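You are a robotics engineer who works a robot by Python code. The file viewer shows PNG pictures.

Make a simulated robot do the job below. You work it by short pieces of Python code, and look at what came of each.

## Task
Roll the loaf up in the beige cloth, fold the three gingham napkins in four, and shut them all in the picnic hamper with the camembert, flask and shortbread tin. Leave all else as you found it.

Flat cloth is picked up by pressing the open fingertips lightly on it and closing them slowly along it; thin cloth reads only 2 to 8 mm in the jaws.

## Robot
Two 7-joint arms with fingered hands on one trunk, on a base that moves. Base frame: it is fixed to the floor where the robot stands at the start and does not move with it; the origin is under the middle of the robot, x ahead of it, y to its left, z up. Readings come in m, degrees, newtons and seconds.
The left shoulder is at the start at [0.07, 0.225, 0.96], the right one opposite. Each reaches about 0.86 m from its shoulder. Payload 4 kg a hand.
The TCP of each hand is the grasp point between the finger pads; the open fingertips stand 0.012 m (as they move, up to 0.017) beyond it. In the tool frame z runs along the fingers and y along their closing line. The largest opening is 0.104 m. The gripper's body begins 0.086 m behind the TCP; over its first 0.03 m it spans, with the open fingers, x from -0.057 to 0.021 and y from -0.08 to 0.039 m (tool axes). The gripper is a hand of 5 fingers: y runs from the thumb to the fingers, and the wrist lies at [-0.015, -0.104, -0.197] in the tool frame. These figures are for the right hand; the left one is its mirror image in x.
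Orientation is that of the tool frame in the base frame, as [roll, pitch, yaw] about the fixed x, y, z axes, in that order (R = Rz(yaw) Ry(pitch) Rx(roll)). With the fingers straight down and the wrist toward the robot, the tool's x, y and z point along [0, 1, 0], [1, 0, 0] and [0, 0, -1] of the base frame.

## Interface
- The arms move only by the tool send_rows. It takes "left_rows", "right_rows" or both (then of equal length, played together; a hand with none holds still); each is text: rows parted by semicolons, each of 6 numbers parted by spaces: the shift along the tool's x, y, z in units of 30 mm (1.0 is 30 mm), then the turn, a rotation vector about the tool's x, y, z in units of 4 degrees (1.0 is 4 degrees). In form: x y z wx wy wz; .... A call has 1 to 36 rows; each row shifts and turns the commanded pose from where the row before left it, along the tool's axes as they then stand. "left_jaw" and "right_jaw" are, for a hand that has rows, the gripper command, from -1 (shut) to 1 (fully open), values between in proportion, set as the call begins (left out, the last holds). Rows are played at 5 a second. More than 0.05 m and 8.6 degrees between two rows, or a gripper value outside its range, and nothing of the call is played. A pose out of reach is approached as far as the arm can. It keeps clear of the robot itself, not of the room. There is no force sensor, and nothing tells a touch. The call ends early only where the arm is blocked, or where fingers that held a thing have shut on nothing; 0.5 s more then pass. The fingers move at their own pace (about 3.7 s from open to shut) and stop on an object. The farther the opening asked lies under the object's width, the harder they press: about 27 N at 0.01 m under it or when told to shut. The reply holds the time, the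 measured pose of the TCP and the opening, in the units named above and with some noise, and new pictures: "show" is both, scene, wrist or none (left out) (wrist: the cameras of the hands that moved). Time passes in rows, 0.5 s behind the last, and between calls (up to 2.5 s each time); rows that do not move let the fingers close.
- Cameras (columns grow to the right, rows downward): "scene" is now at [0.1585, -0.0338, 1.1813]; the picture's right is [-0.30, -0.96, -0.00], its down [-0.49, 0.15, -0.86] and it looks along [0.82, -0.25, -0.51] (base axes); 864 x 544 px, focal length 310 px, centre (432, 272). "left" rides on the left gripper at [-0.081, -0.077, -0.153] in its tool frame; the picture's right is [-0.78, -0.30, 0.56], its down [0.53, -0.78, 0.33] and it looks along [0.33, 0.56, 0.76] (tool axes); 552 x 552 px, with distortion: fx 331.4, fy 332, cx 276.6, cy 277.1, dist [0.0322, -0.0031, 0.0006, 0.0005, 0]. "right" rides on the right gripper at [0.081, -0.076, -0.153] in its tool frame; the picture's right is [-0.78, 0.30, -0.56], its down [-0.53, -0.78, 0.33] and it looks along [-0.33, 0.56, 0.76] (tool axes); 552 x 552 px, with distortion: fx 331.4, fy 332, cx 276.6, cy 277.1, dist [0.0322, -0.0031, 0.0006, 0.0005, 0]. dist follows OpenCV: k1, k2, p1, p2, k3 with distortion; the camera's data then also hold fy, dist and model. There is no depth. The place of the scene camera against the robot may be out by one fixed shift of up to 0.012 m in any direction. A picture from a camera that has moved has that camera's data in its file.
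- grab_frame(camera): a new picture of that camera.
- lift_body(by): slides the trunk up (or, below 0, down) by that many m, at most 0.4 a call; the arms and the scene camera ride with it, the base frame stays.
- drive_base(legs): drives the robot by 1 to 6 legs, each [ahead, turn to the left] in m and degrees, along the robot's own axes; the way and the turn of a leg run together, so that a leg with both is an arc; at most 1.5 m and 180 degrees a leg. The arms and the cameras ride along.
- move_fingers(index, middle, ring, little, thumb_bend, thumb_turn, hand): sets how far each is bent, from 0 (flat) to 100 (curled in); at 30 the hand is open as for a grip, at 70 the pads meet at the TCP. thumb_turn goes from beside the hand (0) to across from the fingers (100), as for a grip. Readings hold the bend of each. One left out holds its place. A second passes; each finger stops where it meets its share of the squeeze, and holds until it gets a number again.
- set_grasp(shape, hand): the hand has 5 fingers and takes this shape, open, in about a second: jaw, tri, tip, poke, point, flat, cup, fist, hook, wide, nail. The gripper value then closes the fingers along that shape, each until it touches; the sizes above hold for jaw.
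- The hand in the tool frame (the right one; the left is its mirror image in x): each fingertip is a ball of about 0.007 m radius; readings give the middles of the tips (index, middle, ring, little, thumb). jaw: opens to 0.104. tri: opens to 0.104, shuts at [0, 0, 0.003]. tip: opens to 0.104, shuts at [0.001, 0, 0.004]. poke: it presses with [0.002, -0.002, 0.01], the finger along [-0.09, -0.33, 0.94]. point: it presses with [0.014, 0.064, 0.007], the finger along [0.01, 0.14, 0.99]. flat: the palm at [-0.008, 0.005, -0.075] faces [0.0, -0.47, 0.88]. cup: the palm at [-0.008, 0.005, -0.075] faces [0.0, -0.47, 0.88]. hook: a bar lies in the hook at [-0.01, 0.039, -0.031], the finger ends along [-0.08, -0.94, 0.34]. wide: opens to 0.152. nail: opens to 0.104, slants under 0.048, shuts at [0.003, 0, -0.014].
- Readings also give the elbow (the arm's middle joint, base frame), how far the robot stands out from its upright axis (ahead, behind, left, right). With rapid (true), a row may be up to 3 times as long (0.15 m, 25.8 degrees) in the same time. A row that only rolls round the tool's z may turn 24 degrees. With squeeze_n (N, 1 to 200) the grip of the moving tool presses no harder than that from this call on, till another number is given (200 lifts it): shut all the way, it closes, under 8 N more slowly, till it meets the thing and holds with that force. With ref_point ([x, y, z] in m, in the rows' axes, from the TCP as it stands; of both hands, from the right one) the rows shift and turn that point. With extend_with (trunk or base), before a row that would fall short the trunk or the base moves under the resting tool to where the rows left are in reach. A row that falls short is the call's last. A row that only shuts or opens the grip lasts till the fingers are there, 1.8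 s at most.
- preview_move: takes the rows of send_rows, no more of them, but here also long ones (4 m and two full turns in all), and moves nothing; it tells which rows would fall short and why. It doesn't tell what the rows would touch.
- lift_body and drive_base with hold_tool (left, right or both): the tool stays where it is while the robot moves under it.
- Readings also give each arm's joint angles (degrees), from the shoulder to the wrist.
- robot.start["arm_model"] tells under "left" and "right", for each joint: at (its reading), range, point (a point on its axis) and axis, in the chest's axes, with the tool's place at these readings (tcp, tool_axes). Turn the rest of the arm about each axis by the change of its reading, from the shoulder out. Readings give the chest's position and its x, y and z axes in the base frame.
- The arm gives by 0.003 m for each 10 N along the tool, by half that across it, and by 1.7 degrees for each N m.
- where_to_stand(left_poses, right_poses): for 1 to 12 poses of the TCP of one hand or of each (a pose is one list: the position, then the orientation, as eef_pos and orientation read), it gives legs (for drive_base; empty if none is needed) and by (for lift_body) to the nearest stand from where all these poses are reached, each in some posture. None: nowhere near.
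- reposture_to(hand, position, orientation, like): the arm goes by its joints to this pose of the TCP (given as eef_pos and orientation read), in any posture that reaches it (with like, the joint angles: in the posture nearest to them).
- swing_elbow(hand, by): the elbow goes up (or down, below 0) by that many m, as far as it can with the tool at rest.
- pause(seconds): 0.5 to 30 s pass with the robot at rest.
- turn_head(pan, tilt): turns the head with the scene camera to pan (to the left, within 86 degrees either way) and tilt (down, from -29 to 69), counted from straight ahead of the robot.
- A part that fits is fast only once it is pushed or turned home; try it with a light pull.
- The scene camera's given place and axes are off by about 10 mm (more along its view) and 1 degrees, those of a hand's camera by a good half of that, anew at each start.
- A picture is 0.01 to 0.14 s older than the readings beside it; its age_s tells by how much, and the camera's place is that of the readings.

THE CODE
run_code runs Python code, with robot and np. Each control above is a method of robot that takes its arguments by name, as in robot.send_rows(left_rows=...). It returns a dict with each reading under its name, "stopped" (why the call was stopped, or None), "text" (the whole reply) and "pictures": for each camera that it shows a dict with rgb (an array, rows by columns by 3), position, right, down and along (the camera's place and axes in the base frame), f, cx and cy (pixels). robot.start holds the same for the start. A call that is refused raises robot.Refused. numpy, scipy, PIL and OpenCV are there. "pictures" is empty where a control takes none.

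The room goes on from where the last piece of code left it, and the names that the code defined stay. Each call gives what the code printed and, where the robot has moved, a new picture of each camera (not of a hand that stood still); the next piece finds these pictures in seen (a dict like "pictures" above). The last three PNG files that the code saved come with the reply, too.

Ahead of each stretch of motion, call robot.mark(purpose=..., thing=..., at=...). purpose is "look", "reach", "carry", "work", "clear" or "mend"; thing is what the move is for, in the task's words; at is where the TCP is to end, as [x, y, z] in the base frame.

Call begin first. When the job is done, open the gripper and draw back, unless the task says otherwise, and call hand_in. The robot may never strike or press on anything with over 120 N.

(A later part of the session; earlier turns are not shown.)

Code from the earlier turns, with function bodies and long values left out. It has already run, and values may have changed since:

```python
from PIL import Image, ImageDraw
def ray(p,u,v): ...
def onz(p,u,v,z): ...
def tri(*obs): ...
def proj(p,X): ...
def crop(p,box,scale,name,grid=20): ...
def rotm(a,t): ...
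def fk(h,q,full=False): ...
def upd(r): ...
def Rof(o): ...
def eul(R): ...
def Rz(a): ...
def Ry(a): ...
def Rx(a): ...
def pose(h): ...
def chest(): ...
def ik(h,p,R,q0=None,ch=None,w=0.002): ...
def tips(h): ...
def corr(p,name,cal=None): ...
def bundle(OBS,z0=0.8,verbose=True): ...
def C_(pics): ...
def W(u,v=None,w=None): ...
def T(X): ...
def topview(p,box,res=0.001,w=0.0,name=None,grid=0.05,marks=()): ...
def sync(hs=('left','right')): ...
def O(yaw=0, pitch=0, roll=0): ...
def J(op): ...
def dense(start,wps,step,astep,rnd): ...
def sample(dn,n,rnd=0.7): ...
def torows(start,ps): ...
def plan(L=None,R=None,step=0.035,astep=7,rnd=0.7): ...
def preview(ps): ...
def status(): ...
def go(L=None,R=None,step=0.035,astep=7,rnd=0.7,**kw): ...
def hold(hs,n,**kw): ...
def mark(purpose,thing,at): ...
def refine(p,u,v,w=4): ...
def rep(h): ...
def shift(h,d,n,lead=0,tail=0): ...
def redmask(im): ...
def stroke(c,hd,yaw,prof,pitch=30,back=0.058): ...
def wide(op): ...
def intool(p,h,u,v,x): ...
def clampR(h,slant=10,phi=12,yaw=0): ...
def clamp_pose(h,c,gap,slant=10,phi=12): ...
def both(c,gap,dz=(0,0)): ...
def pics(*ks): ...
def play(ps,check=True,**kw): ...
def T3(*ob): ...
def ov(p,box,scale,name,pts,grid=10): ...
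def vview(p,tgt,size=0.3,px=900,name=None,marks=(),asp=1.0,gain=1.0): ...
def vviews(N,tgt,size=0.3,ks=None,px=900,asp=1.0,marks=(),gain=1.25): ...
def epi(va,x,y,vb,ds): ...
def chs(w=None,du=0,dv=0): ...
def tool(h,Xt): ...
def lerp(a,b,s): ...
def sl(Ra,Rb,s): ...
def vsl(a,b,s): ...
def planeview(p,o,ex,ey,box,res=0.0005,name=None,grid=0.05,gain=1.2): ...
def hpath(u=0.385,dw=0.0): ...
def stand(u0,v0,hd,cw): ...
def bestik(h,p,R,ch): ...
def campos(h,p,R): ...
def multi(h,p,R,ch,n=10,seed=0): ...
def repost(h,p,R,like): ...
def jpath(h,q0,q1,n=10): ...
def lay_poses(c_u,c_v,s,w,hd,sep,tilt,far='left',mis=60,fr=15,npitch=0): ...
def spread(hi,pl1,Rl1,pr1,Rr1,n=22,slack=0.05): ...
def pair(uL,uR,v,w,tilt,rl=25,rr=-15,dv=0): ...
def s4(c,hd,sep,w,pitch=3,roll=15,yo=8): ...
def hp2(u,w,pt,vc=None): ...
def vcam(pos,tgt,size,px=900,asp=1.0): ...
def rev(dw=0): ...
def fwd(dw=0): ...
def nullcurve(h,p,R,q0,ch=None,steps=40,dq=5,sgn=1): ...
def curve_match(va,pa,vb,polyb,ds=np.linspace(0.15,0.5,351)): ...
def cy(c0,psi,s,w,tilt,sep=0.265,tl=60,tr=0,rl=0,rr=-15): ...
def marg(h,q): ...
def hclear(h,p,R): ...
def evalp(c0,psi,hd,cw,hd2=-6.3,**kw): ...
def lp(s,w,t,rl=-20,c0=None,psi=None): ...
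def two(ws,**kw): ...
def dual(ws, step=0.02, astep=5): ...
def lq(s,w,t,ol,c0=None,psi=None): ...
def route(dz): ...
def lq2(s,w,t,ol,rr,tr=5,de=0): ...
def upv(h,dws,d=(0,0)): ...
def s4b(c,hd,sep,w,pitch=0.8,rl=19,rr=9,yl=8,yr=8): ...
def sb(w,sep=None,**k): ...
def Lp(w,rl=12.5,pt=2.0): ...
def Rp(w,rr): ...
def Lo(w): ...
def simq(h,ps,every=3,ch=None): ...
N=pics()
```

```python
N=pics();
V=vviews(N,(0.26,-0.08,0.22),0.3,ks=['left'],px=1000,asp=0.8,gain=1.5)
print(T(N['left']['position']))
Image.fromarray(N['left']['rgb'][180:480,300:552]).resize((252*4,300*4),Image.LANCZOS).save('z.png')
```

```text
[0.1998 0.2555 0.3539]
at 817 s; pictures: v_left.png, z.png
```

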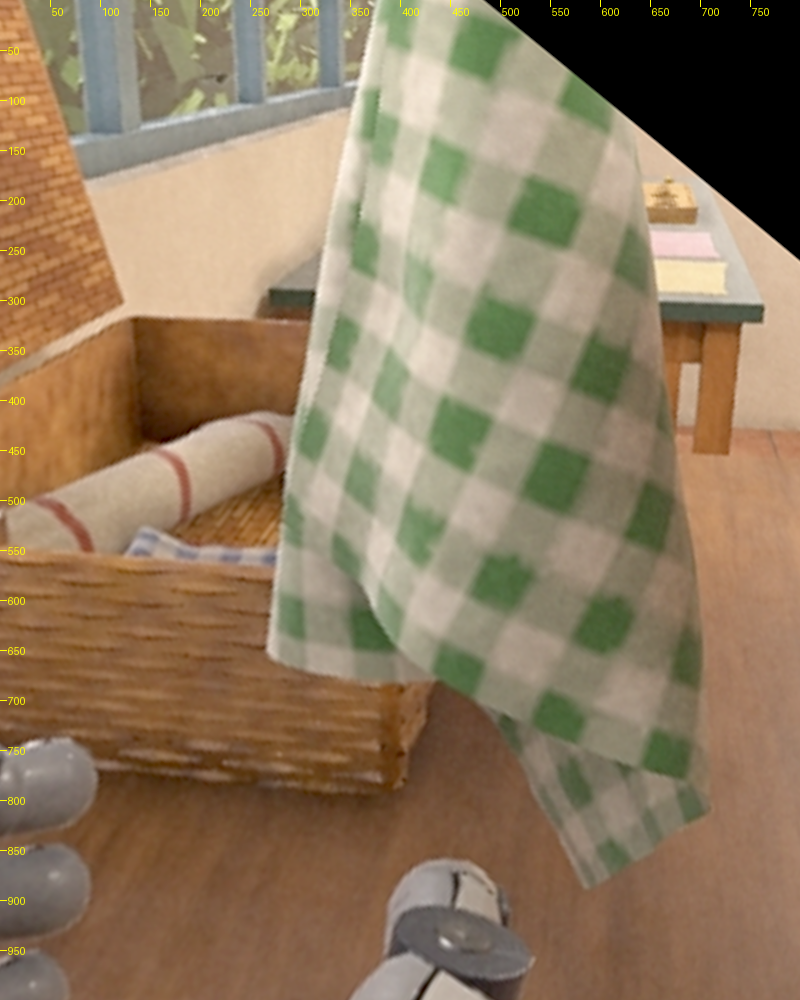

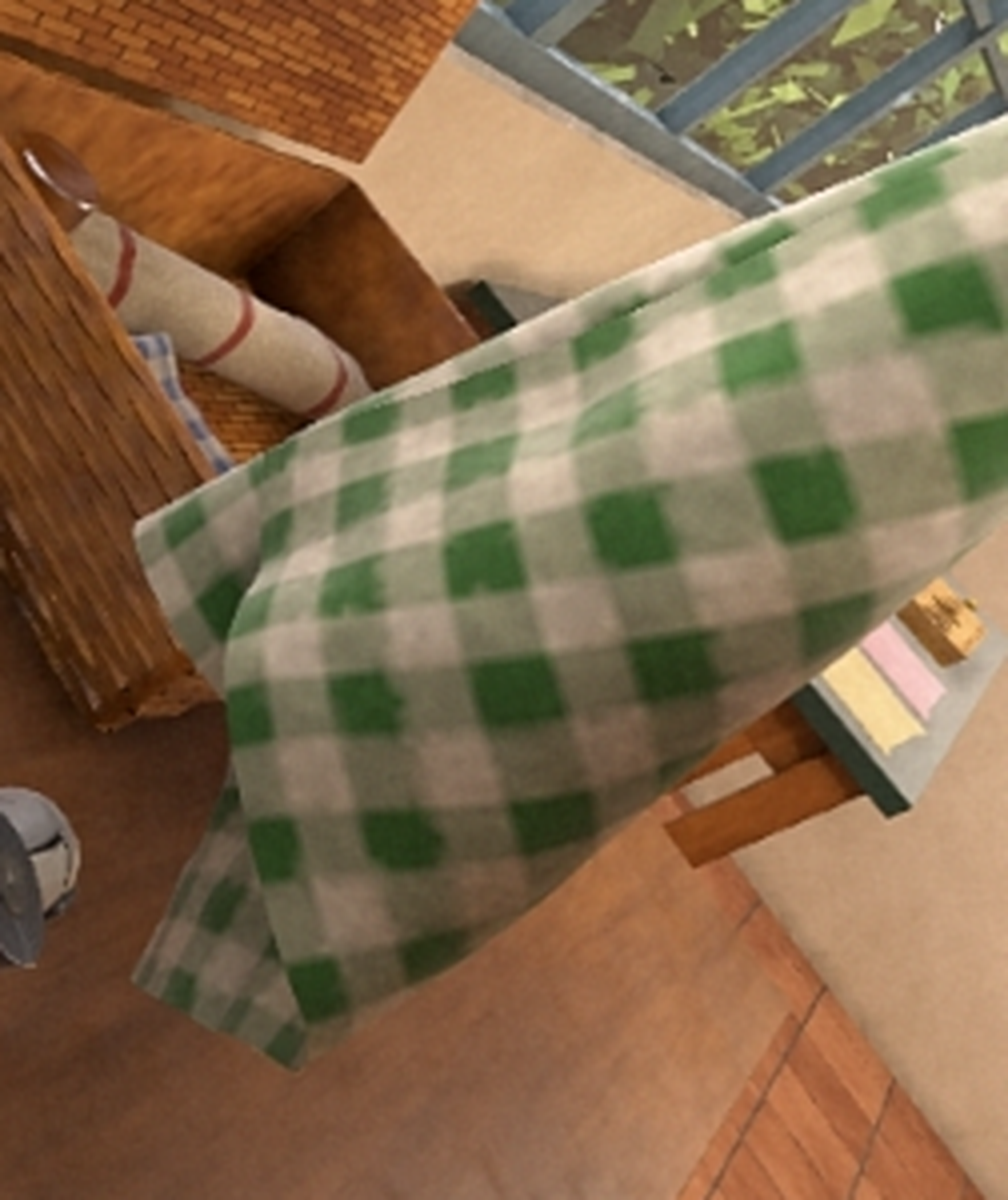

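```python
import linecache
for yaw,roll,pos in [(75,-50,(0.30,-0.09,0.455)),(90,-55,(0.30,-0.09,0.455)),(60,-50,(0.32,-0.09,0.455)),(90,-65,(0.31,-0.09,0.455))]:
    ps=plan(R=[(W(pos),O(yaw,0,roll))],astep=7)
    print(yaw,roll,len(ps['right']),preview(ps).split('\n')[0][:200],campos('right',*ps['right'][-1]))
    simq('right',ps['right'],every=6)
```

```text
75 -50 12 every row is in reach [ 0.1166 -0.1206  0.4913]
right 0 [ 91.4  -1.3 -74.3  70.9 112.9 -79.8 -47.9] 0.0 [ 0.16 -0.43  0.57]
right 6 [ 97.2   7.6 -83.1  99.1  74.3 -60.5 -11. ] 0.0 [ 0.15 -0.48  0.6 ]
right 11 [ 96.7   4.2 -89.5 108.3  39.1 -70.8  16.2] 0.0 [ 0.16 -0.46  0.6 ]
90 -55 11 every row is in reach [ 0.1282 -0.167   0.4764]
right 0 [ 91.4  -1.2 -74.2  71.  112.9 -79.8 -48.1] 0.0 [ 0.16 -0.43  0.57]
right 6 [ 93.2  10.8 -81.4 102.9  70.3 -56.4 -19.3] 0.0 [ 0.15 -0.5   0.58]
right 10 [ 88.1  11.1 -84.3 112.3  36.2 -60.2  -2.1] 0.0 [ 0.15 -0.5   0.55]
60 -50 13 every row is in reach [ 0.1349 -0.072   0.4913]
right 0 [ 91.5  -1.3 -74.3  70.8 112.9 -79.8 -47.7] 0.0 [ 0.16 -0.43  0.57]
right 6 [ 99.8   4.9 -85.   94.9  76.2 -62.8  -6. ] 0.0 [ 0.15 -0.47  0.62]
right 12 [103.   -3.7 -95.   99.4  42.  -78.3  28.9] 0.0 [ 0.16 -0.42  0.63]
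90 -65 12 every row is in reach [ 0.1371 -0.167   0.4462]
right 0 [ 91.4  -1.2 -74.2  71.  112.8 -79.8 -48.2] 0.0 [ 0.16 -0.43  0.57]
right 6 [ 92.7  11.  -81.3 103.3  68.9 -55.8 -21.6] 0.0 [ 0.15 -0.5   0.58]
right 11 [ 83.4  11.1 -85.4 114.2  21.7 -61.1  -2.9] 0.0 [ 0.15 -0.5   0.52]
at 817 s; pictures: scene
```

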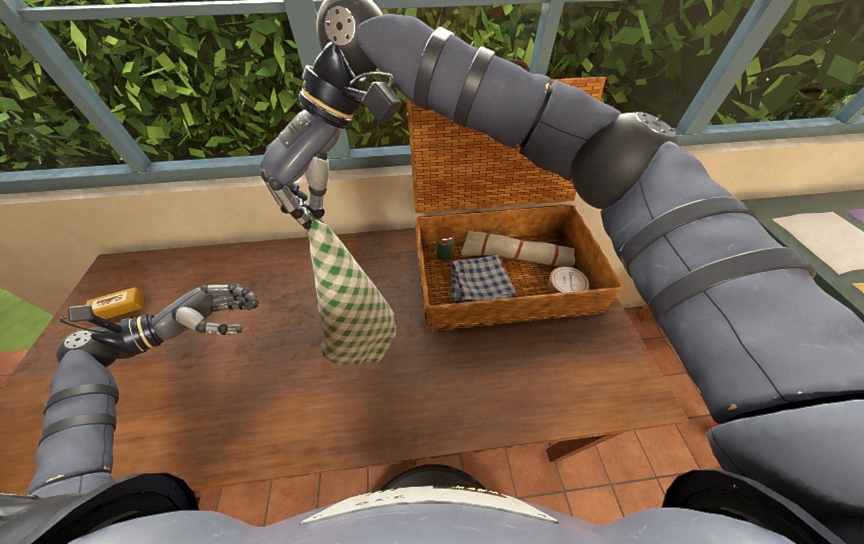

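```python
mark('work','green napkin',W(0.30,-0.09,0.455))
r=go(R=[(W(0.30,-0.09,0.455),O(90,0,-65))],astep=7)
```

```text
left T [0.2501 0.1199 0.2399] err [-0.0004 -0.0007  0.0002] ang 0.1 open 0.0487 q [-5.1, 32.3, 26.8, 80.6, 108.9, -83.8, -6.6]
right T [ 0.2982 -0.0907  0.4564] err [-0.0018 -0.0007  0.0014] ang 0.2 open 0.0 q [87.3, 11.4, -89.2, 116.4, 21.3, -61.1, 2.6]
t 819.7 chest [-0.2121 -0.1923  0.5618] stopped None
at 820 s; pictures: scene, right
```

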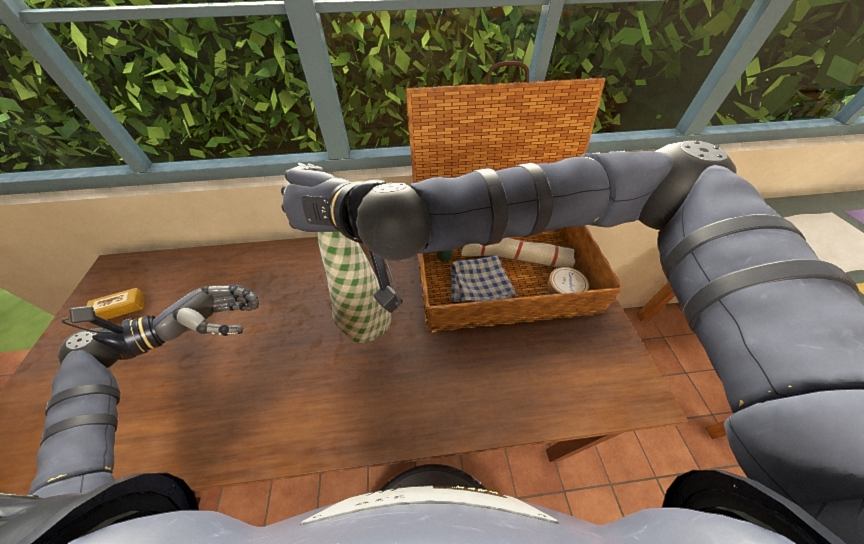

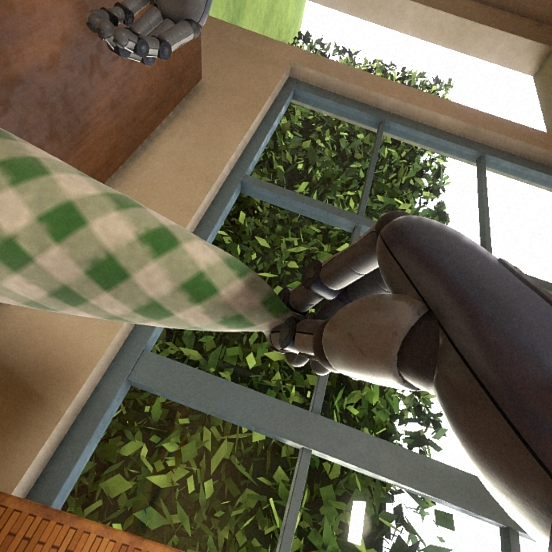

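```python
N=pics();status()
V=vviews(N,(0.29,-0.09,0.22),0.45,px=900,asp=0.8,gain=1.4)
```

```text
left T [0.2501 0.1199 0.2399] err [-0.0004 -0.0007  0.0002] ang 0.1 open 0.0487 q [-5.1, 32.3, 26.8, 80.6, 108.9, -83.8, -6.6]
right T [ 0.2982 -0.0907  0.4564] err [-0.0018 -0.0007  0.0014] ang 0.2 open 0.0 q [87.3, 11.4, -89.2, 116.4, 21.3, -61.1, 2.6]
t 819.7 chest [-0.2121 -0.1923  0.5618] stopped None
at 822 s; pictures: v_scene.png, v_left.png, v_right.png
```

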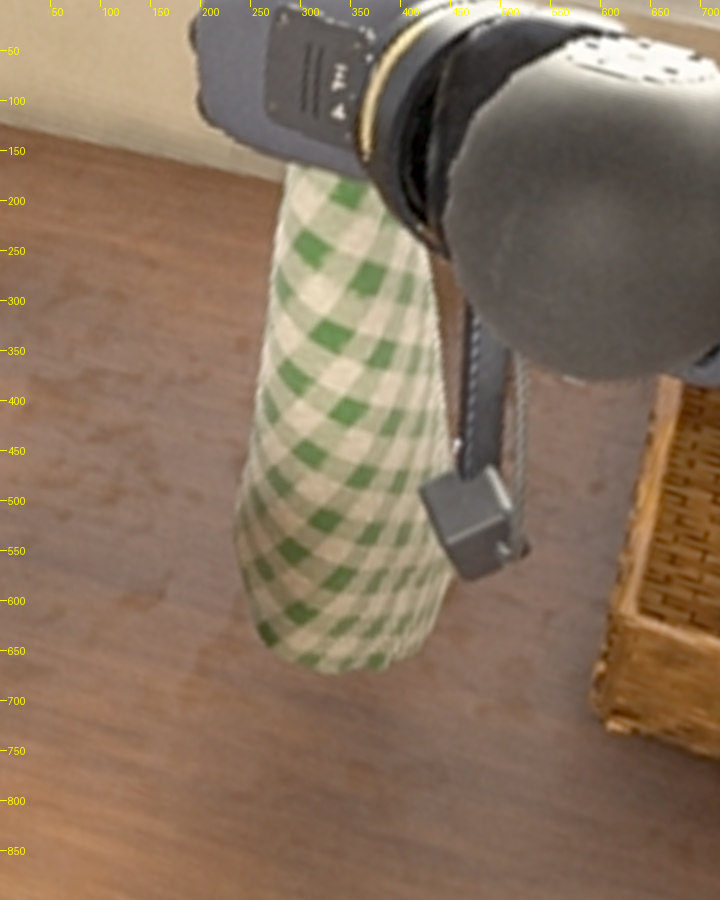

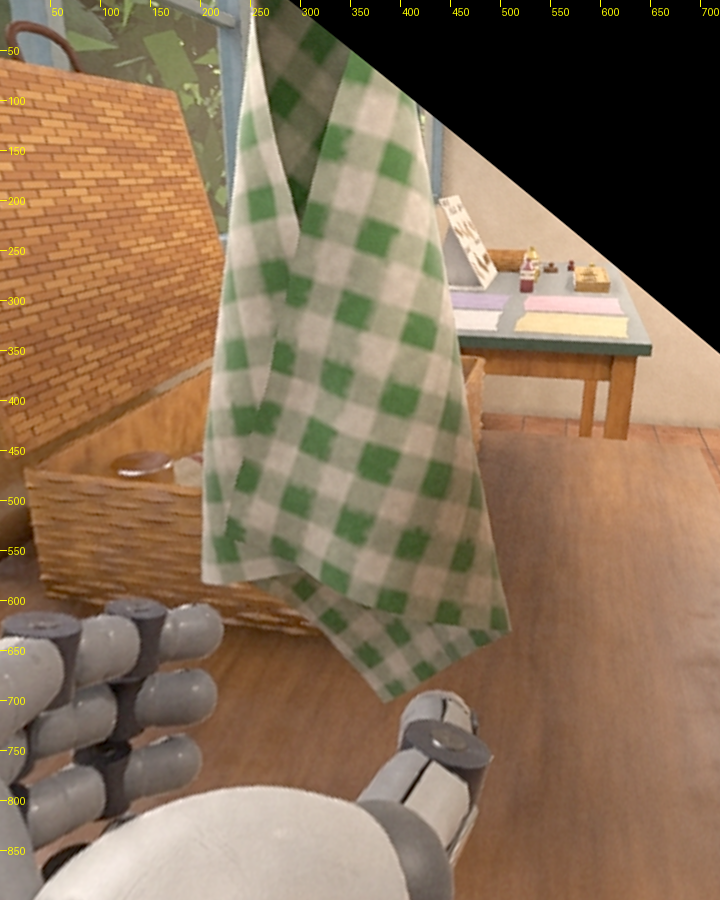

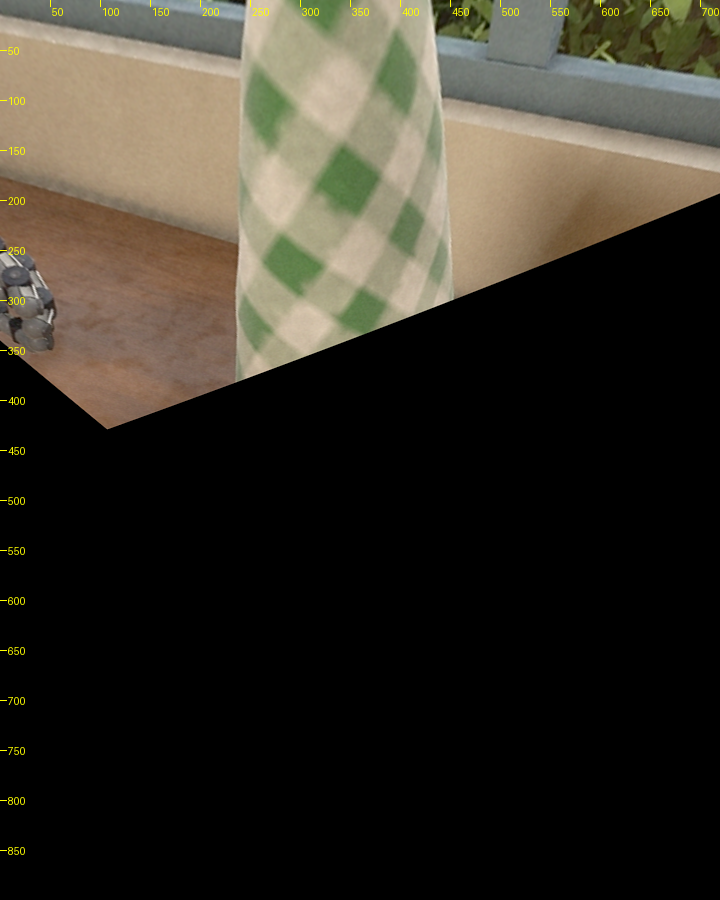

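```python
N=pics();
V=vviews(N,(0.31,-0.06,0.22),0.22,ks=['left'],px=1000,asp=0.9,gain=1.3)
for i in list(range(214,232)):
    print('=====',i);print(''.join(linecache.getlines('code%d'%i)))
```

```text
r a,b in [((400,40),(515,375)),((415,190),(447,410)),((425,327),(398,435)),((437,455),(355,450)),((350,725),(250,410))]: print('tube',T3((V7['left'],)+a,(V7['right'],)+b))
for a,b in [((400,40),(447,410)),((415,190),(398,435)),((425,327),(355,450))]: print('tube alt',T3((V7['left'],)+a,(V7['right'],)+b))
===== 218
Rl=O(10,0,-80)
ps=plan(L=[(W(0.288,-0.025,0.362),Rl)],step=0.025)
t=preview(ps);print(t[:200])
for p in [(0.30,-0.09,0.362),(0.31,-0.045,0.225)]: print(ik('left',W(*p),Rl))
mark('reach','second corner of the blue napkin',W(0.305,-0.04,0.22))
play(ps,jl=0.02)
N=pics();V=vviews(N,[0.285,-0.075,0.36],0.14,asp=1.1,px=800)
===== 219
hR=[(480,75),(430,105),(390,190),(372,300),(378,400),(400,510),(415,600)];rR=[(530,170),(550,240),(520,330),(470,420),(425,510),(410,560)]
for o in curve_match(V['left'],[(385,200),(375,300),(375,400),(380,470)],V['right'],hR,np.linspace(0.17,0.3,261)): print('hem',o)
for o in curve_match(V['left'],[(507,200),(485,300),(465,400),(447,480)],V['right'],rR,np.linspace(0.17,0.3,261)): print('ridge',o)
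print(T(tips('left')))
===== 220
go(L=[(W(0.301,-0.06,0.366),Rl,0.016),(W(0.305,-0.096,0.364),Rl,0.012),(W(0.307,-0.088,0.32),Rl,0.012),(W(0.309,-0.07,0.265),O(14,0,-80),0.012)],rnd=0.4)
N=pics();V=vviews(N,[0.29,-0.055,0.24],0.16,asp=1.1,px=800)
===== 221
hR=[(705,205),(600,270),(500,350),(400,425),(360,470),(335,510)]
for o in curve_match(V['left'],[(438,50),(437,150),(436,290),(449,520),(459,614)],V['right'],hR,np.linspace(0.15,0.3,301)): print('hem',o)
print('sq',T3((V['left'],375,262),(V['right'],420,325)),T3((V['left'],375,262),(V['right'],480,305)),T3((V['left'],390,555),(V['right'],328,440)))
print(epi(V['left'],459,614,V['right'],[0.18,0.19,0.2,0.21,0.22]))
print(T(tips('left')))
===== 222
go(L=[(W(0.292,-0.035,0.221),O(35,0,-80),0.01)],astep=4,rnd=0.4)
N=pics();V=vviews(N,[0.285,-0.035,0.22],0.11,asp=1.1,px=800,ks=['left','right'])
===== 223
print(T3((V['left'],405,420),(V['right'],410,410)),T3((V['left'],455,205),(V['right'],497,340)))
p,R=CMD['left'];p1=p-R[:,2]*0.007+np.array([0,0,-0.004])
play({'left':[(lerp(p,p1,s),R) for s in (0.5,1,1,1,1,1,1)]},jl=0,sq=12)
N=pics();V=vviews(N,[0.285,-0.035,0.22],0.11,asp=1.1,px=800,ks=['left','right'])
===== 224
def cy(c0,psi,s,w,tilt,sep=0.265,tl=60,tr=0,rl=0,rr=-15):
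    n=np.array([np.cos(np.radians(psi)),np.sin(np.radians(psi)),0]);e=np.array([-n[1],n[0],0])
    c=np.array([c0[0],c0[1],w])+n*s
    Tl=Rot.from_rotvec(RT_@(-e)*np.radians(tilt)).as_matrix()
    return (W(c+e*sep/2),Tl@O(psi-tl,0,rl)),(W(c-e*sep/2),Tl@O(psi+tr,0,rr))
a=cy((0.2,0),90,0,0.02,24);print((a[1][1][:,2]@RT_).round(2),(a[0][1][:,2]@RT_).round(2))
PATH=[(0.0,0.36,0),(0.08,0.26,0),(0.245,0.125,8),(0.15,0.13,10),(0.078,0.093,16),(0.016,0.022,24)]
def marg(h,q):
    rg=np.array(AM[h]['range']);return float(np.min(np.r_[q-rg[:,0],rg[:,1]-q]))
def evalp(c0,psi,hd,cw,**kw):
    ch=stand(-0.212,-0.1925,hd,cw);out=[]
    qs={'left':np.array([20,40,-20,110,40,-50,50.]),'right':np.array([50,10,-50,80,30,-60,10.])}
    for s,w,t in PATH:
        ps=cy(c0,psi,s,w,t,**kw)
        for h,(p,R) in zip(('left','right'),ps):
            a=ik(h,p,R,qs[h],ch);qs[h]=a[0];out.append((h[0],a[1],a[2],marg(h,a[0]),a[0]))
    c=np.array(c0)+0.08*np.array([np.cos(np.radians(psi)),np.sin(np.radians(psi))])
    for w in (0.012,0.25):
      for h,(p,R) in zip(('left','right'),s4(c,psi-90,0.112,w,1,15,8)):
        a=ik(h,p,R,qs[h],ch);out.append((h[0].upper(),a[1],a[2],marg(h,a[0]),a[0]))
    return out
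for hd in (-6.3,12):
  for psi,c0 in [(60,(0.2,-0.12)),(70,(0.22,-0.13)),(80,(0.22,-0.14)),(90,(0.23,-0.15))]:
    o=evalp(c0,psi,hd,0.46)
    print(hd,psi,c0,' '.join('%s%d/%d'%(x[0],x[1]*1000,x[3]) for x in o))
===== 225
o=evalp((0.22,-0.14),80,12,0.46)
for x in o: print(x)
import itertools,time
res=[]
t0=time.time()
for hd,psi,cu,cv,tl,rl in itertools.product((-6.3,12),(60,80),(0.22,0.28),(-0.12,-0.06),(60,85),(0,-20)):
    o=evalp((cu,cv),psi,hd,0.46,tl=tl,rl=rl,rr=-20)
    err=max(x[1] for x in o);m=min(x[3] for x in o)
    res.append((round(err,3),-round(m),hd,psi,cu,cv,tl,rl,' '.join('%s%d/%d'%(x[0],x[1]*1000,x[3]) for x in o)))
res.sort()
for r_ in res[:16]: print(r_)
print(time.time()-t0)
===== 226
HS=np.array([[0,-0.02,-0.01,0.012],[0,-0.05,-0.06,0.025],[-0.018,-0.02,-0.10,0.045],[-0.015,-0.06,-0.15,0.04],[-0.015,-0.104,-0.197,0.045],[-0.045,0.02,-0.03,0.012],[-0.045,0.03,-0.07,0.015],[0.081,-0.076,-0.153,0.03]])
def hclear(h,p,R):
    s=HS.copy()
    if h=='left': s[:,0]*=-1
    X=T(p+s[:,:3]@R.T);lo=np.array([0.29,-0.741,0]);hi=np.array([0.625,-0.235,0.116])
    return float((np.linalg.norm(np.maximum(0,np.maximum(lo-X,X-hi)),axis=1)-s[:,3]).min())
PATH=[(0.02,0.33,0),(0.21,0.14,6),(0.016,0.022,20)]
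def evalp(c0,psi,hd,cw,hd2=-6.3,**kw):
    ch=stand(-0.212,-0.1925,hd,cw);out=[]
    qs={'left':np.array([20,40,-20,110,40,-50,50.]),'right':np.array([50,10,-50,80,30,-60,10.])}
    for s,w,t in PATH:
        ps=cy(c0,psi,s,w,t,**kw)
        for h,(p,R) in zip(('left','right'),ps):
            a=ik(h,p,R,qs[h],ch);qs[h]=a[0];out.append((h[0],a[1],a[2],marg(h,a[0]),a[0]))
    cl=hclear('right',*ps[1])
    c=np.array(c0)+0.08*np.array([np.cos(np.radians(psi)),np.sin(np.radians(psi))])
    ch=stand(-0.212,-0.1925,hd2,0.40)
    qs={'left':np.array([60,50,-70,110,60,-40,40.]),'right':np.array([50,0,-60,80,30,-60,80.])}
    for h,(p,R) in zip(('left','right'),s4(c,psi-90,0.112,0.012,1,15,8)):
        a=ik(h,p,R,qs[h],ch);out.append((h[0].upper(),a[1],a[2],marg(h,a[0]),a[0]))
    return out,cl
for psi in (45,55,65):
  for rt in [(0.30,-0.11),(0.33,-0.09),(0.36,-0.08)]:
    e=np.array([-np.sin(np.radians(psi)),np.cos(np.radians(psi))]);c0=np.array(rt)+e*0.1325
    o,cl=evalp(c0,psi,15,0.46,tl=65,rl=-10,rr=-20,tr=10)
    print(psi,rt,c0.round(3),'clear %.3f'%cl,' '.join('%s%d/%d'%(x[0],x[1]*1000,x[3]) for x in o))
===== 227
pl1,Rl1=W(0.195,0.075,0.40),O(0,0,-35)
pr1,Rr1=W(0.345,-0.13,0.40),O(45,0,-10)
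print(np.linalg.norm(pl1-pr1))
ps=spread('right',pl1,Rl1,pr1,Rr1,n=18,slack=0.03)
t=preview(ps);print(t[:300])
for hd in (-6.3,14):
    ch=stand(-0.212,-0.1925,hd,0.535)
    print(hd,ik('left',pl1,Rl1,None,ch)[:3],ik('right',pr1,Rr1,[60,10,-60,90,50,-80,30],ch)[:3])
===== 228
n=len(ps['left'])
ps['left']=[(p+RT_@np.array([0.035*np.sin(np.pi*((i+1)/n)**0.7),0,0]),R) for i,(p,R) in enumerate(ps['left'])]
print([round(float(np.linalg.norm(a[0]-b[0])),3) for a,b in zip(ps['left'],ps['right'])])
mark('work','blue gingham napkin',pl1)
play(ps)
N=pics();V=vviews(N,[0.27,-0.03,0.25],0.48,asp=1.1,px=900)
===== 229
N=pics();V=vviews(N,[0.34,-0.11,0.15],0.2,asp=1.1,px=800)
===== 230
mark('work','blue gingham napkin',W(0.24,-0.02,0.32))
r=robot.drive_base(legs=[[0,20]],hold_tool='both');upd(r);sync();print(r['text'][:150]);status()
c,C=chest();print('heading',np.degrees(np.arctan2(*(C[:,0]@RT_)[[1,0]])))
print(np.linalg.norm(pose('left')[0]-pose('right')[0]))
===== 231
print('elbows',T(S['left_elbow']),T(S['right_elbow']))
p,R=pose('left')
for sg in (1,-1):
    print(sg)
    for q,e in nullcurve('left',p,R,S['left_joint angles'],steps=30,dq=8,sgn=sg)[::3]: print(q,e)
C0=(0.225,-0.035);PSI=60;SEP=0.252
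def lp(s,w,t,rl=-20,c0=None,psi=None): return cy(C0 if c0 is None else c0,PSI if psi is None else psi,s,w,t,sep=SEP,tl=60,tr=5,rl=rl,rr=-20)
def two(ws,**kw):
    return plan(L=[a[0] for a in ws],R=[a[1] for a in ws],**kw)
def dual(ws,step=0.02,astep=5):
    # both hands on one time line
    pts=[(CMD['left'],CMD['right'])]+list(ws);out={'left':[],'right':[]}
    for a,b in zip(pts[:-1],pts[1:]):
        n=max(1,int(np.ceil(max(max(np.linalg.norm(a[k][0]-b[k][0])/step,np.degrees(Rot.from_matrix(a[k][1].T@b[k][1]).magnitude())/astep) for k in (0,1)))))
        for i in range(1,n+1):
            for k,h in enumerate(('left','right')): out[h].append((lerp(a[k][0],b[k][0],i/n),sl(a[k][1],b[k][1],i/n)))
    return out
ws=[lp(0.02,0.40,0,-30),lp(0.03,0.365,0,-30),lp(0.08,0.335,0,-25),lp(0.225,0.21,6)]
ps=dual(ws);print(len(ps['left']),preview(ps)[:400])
at 823 s; pictures: v_left.png
```

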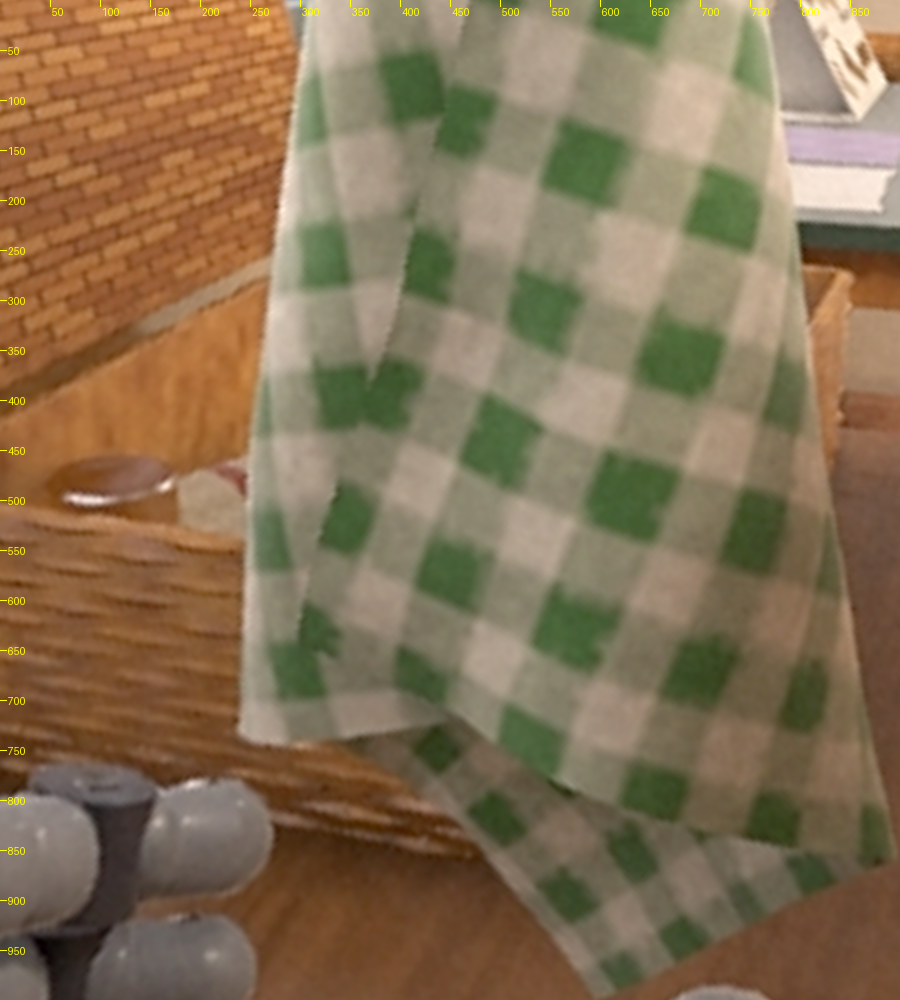

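```python
for yaw,roll,pos in [(140,-65,(0.25,-0.08,0.455)),(155,-65,(0.24,-0.08,0.455)),(170,-65,(0.22,-0.08,0.455))]:
    ps=plan(R=[(W(pos),O(yaw,0,roll))],astep=7)
    print(yaw,roll,len(ps['right']),preview(ps).split('\n')[0][:200],campos('right',*ps['right'][-1]))
    simq('right',ps['right'],every=20)
for yaw in (-20,-30,-45):
    for p in [(0.24,-0.05,0.33),(0.23,-0.02,0.19)]:
        print(yaw,p,ik('left',W(p),O(yaw,0,-80)))
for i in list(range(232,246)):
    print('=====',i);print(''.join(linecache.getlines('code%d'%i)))
```

```text
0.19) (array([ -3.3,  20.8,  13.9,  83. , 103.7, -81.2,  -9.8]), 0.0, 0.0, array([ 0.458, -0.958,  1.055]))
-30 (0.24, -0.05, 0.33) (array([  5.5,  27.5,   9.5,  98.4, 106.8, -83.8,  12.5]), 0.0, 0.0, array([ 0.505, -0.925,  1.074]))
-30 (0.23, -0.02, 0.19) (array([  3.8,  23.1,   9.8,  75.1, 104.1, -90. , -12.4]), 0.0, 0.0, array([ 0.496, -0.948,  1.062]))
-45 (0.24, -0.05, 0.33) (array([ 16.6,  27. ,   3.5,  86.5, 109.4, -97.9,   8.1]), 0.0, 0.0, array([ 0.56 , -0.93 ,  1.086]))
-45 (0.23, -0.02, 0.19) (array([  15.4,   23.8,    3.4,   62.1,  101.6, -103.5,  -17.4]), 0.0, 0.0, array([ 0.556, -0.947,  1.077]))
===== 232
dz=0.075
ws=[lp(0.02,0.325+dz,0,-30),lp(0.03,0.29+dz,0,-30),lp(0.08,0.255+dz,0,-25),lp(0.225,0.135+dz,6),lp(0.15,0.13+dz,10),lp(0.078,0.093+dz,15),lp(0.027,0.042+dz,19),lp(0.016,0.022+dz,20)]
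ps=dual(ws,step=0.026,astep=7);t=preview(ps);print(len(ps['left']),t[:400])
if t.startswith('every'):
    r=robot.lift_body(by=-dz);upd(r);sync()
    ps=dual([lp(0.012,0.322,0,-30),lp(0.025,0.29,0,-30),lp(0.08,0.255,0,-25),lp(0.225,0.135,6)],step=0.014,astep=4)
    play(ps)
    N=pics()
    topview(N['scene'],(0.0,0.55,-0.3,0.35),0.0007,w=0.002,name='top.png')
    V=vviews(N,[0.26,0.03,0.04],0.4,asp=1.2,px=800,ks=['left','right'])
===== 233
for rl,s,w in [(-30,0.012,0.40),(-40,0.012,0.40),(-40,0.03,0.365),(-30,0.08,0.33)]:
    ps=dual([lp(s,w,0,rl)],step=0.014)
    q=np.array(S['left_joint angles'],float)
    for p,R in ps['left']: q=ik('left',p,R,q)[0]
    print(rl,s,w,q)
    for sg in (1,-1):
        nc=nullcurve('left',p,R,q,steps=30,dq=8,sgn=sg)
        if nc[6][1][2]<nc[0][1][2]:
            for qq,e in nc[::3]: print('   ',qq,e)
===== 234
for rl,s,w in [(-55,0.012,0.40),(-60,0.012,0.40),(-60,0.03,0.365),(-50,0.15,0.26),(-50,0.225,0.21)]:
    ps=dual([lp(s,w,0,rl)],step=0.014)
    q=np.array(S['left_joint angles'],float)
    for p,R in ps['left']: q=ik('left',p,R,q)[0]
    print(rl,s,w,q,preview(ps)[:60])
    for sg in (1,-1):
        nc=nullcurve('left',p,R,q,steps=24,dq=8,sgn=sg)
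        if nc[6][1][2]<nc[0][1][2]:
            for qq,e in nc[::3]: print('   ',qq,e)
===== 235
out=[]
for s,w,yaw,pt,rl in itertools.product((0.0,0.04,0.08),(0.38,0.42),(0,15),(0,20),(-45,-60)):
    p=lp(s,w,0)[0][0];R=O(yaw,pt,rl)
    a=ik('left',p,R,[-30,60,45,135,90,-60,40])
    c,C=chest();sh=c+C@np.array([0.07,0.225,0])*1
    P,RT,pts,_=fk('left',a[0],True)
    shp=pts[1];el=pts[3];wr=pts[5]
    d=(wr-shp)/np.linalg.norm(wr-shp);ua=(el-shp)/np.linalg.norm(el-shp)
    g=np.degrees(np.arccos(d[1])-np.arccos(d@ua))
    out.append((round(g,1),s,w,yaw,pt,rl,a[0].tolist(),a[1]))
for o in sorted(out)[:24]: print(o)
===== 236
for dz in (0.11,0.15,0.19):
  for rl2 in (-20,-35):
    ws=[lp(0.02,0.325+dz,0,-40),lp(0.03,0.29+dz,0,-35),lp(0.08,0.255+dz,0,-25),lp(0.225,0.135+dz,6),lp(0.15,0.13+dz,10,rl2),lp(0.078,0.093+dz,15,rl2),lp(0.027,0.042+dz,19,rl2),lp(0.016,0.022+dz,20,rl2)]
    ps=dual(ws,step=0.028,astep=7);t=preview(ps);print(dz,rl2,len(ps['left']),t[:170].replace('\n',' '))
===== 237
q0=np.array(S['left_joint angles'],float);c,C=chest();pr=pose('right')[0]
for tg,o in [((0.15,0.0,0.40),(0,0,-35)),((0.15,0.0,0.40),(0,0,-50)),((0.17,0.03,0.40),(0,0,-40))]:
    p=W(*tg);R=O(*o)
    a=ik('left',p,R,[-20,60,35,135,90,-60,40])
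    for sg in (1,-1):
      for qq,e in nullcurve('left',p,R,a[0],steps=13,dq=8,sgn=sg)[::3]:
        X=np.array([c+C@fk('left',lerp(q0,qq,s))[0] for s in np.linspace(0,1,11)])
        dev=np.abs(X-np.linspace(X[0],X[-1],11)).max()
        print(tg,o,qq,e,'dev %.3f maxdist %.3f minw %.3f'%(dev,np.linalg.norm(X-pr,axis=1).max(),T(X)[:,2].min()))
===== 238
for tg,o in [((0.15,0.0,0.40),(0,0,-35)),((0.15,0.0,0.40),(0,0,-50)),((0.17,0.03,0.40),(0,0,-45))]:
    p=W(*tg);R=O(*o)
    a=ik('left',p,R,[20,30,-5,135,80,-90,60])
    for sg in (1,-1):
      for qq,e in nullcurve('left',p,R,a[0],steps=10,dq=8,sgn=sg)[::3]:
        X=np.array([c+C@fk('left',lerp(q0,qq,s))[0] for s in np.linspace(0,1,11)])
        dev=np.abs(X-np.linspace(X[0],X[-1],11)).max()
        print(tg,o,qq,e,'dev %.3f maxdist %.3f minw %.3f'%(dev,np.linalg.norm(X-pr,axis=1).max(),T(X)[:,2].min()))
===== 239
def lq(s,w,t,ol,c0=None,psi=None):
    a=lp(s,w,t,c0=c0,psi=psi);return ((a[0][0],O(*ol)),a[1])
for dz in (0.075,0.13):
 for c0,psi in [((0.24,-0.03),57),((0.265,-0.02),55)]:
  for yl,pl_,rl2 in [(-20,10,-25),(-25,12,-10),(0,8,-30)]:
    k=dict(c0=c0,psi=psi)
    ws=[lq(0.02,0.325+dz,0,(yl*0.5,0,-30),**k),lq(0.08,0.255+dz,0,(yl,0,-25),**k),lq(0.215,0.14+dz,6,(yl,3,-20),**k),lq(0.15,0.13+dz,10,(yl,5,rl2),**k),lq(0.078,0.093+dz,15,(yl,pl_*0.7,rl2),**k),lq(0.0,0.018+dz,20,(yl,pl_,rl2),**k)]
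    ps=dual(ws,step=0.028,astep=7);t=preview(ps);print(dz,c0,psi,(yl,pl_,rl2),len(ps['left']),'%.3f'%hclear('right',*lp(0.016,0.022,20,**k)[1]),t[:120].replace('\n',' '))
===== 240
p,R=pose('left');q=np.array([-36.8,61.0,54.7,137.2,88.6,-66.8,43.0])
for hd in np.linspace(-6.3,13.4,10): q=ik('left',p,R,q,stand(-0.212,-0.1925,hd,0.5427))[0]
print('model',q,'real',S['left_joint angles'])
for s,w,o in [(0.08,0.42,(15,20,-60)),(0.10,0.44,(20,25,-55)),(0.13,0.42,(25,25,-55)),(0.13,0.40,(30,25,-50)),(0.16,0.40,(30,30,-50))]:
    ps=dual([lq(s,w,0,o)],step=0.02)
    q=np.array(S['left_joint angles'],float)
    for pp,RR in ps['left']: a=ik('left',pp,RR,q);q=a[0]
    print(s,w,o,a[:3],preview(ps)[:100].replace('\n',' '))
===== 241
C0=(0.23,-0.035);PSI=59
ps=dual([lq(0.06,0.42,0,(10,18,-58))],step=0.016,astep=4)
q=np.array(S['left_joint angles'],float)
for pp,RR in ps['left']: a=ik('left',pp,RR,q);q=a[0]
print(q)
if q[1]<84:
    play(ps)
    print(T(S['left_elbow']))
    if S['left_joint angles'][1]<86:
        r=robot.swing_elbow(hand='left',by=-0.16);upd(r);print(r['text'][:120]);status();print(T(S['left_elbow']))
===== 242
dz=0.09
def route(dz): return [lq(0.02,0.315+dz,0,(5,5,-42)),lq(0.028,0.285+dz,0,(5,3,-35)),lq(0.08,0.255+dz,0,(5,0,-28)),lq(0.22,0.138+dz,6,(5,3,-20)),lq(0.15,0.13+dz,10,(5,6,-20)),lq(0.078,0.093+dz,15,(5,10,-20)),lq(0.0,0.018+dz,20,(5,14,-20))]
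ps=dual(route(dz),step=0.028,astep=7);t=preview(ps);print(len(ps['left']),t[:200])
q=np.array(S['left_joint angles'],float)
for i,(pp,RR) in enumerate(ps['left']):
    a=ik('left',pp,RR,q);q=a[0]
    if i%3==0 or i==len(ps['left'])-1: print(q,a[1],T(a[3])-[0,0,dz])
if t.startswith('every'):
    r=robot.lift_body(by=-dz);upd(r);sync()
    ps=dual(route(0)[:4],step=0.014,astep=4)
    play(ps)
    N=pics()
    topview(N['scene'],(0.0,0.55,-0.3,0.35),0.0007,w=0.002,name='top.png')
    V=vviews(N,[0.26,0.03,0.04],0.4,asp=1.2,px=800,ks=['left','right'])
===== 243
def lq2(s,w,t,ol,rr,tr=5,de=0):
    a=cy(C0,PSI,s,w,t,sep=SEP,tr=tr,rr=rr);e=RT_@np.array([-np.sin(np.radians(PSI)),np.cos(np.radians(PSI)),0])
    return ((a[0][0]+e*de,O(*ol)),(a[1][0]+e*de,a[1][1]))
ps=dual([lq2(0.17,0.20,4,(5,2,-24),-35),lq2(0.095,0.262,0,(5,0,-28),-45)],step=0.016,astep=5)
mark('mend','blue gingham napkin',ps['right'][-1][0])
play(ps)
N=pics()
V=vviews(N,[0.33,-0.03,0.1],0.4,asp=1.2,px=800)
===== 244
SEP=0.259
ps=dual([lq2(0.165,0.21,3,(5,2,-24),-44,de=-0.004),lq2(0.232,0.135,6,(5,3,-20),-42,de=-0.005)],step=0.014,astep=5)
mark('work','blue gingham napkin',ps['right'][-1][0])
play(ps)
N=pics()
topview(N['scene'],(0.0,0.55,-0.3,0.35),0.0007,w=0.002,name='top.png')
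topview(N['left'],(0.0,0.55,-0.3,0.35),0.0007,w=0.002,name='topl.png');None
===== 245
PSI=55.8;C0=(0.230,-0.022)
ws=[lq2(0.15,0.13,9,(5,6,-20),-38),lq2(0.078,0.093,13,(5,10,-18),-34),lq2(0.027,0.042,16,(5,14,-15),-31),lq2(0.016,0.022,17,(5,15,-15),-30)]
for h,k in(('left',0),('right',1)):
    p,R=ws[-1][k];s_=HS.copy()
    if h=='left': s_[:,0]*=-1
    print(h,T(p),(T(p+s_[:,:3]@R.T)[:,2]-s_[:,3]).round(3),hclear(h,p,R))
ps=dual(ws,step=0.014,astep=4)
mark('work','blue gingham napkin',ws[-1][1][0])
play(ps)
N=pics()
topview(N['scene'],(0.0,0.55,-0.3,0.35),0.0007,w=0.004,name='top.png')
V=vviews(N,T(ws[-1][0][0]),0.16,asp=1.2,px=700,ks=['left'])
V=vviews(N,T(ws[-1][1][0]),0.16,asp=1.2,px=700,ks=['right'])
at 823 s; pictures: scene
```

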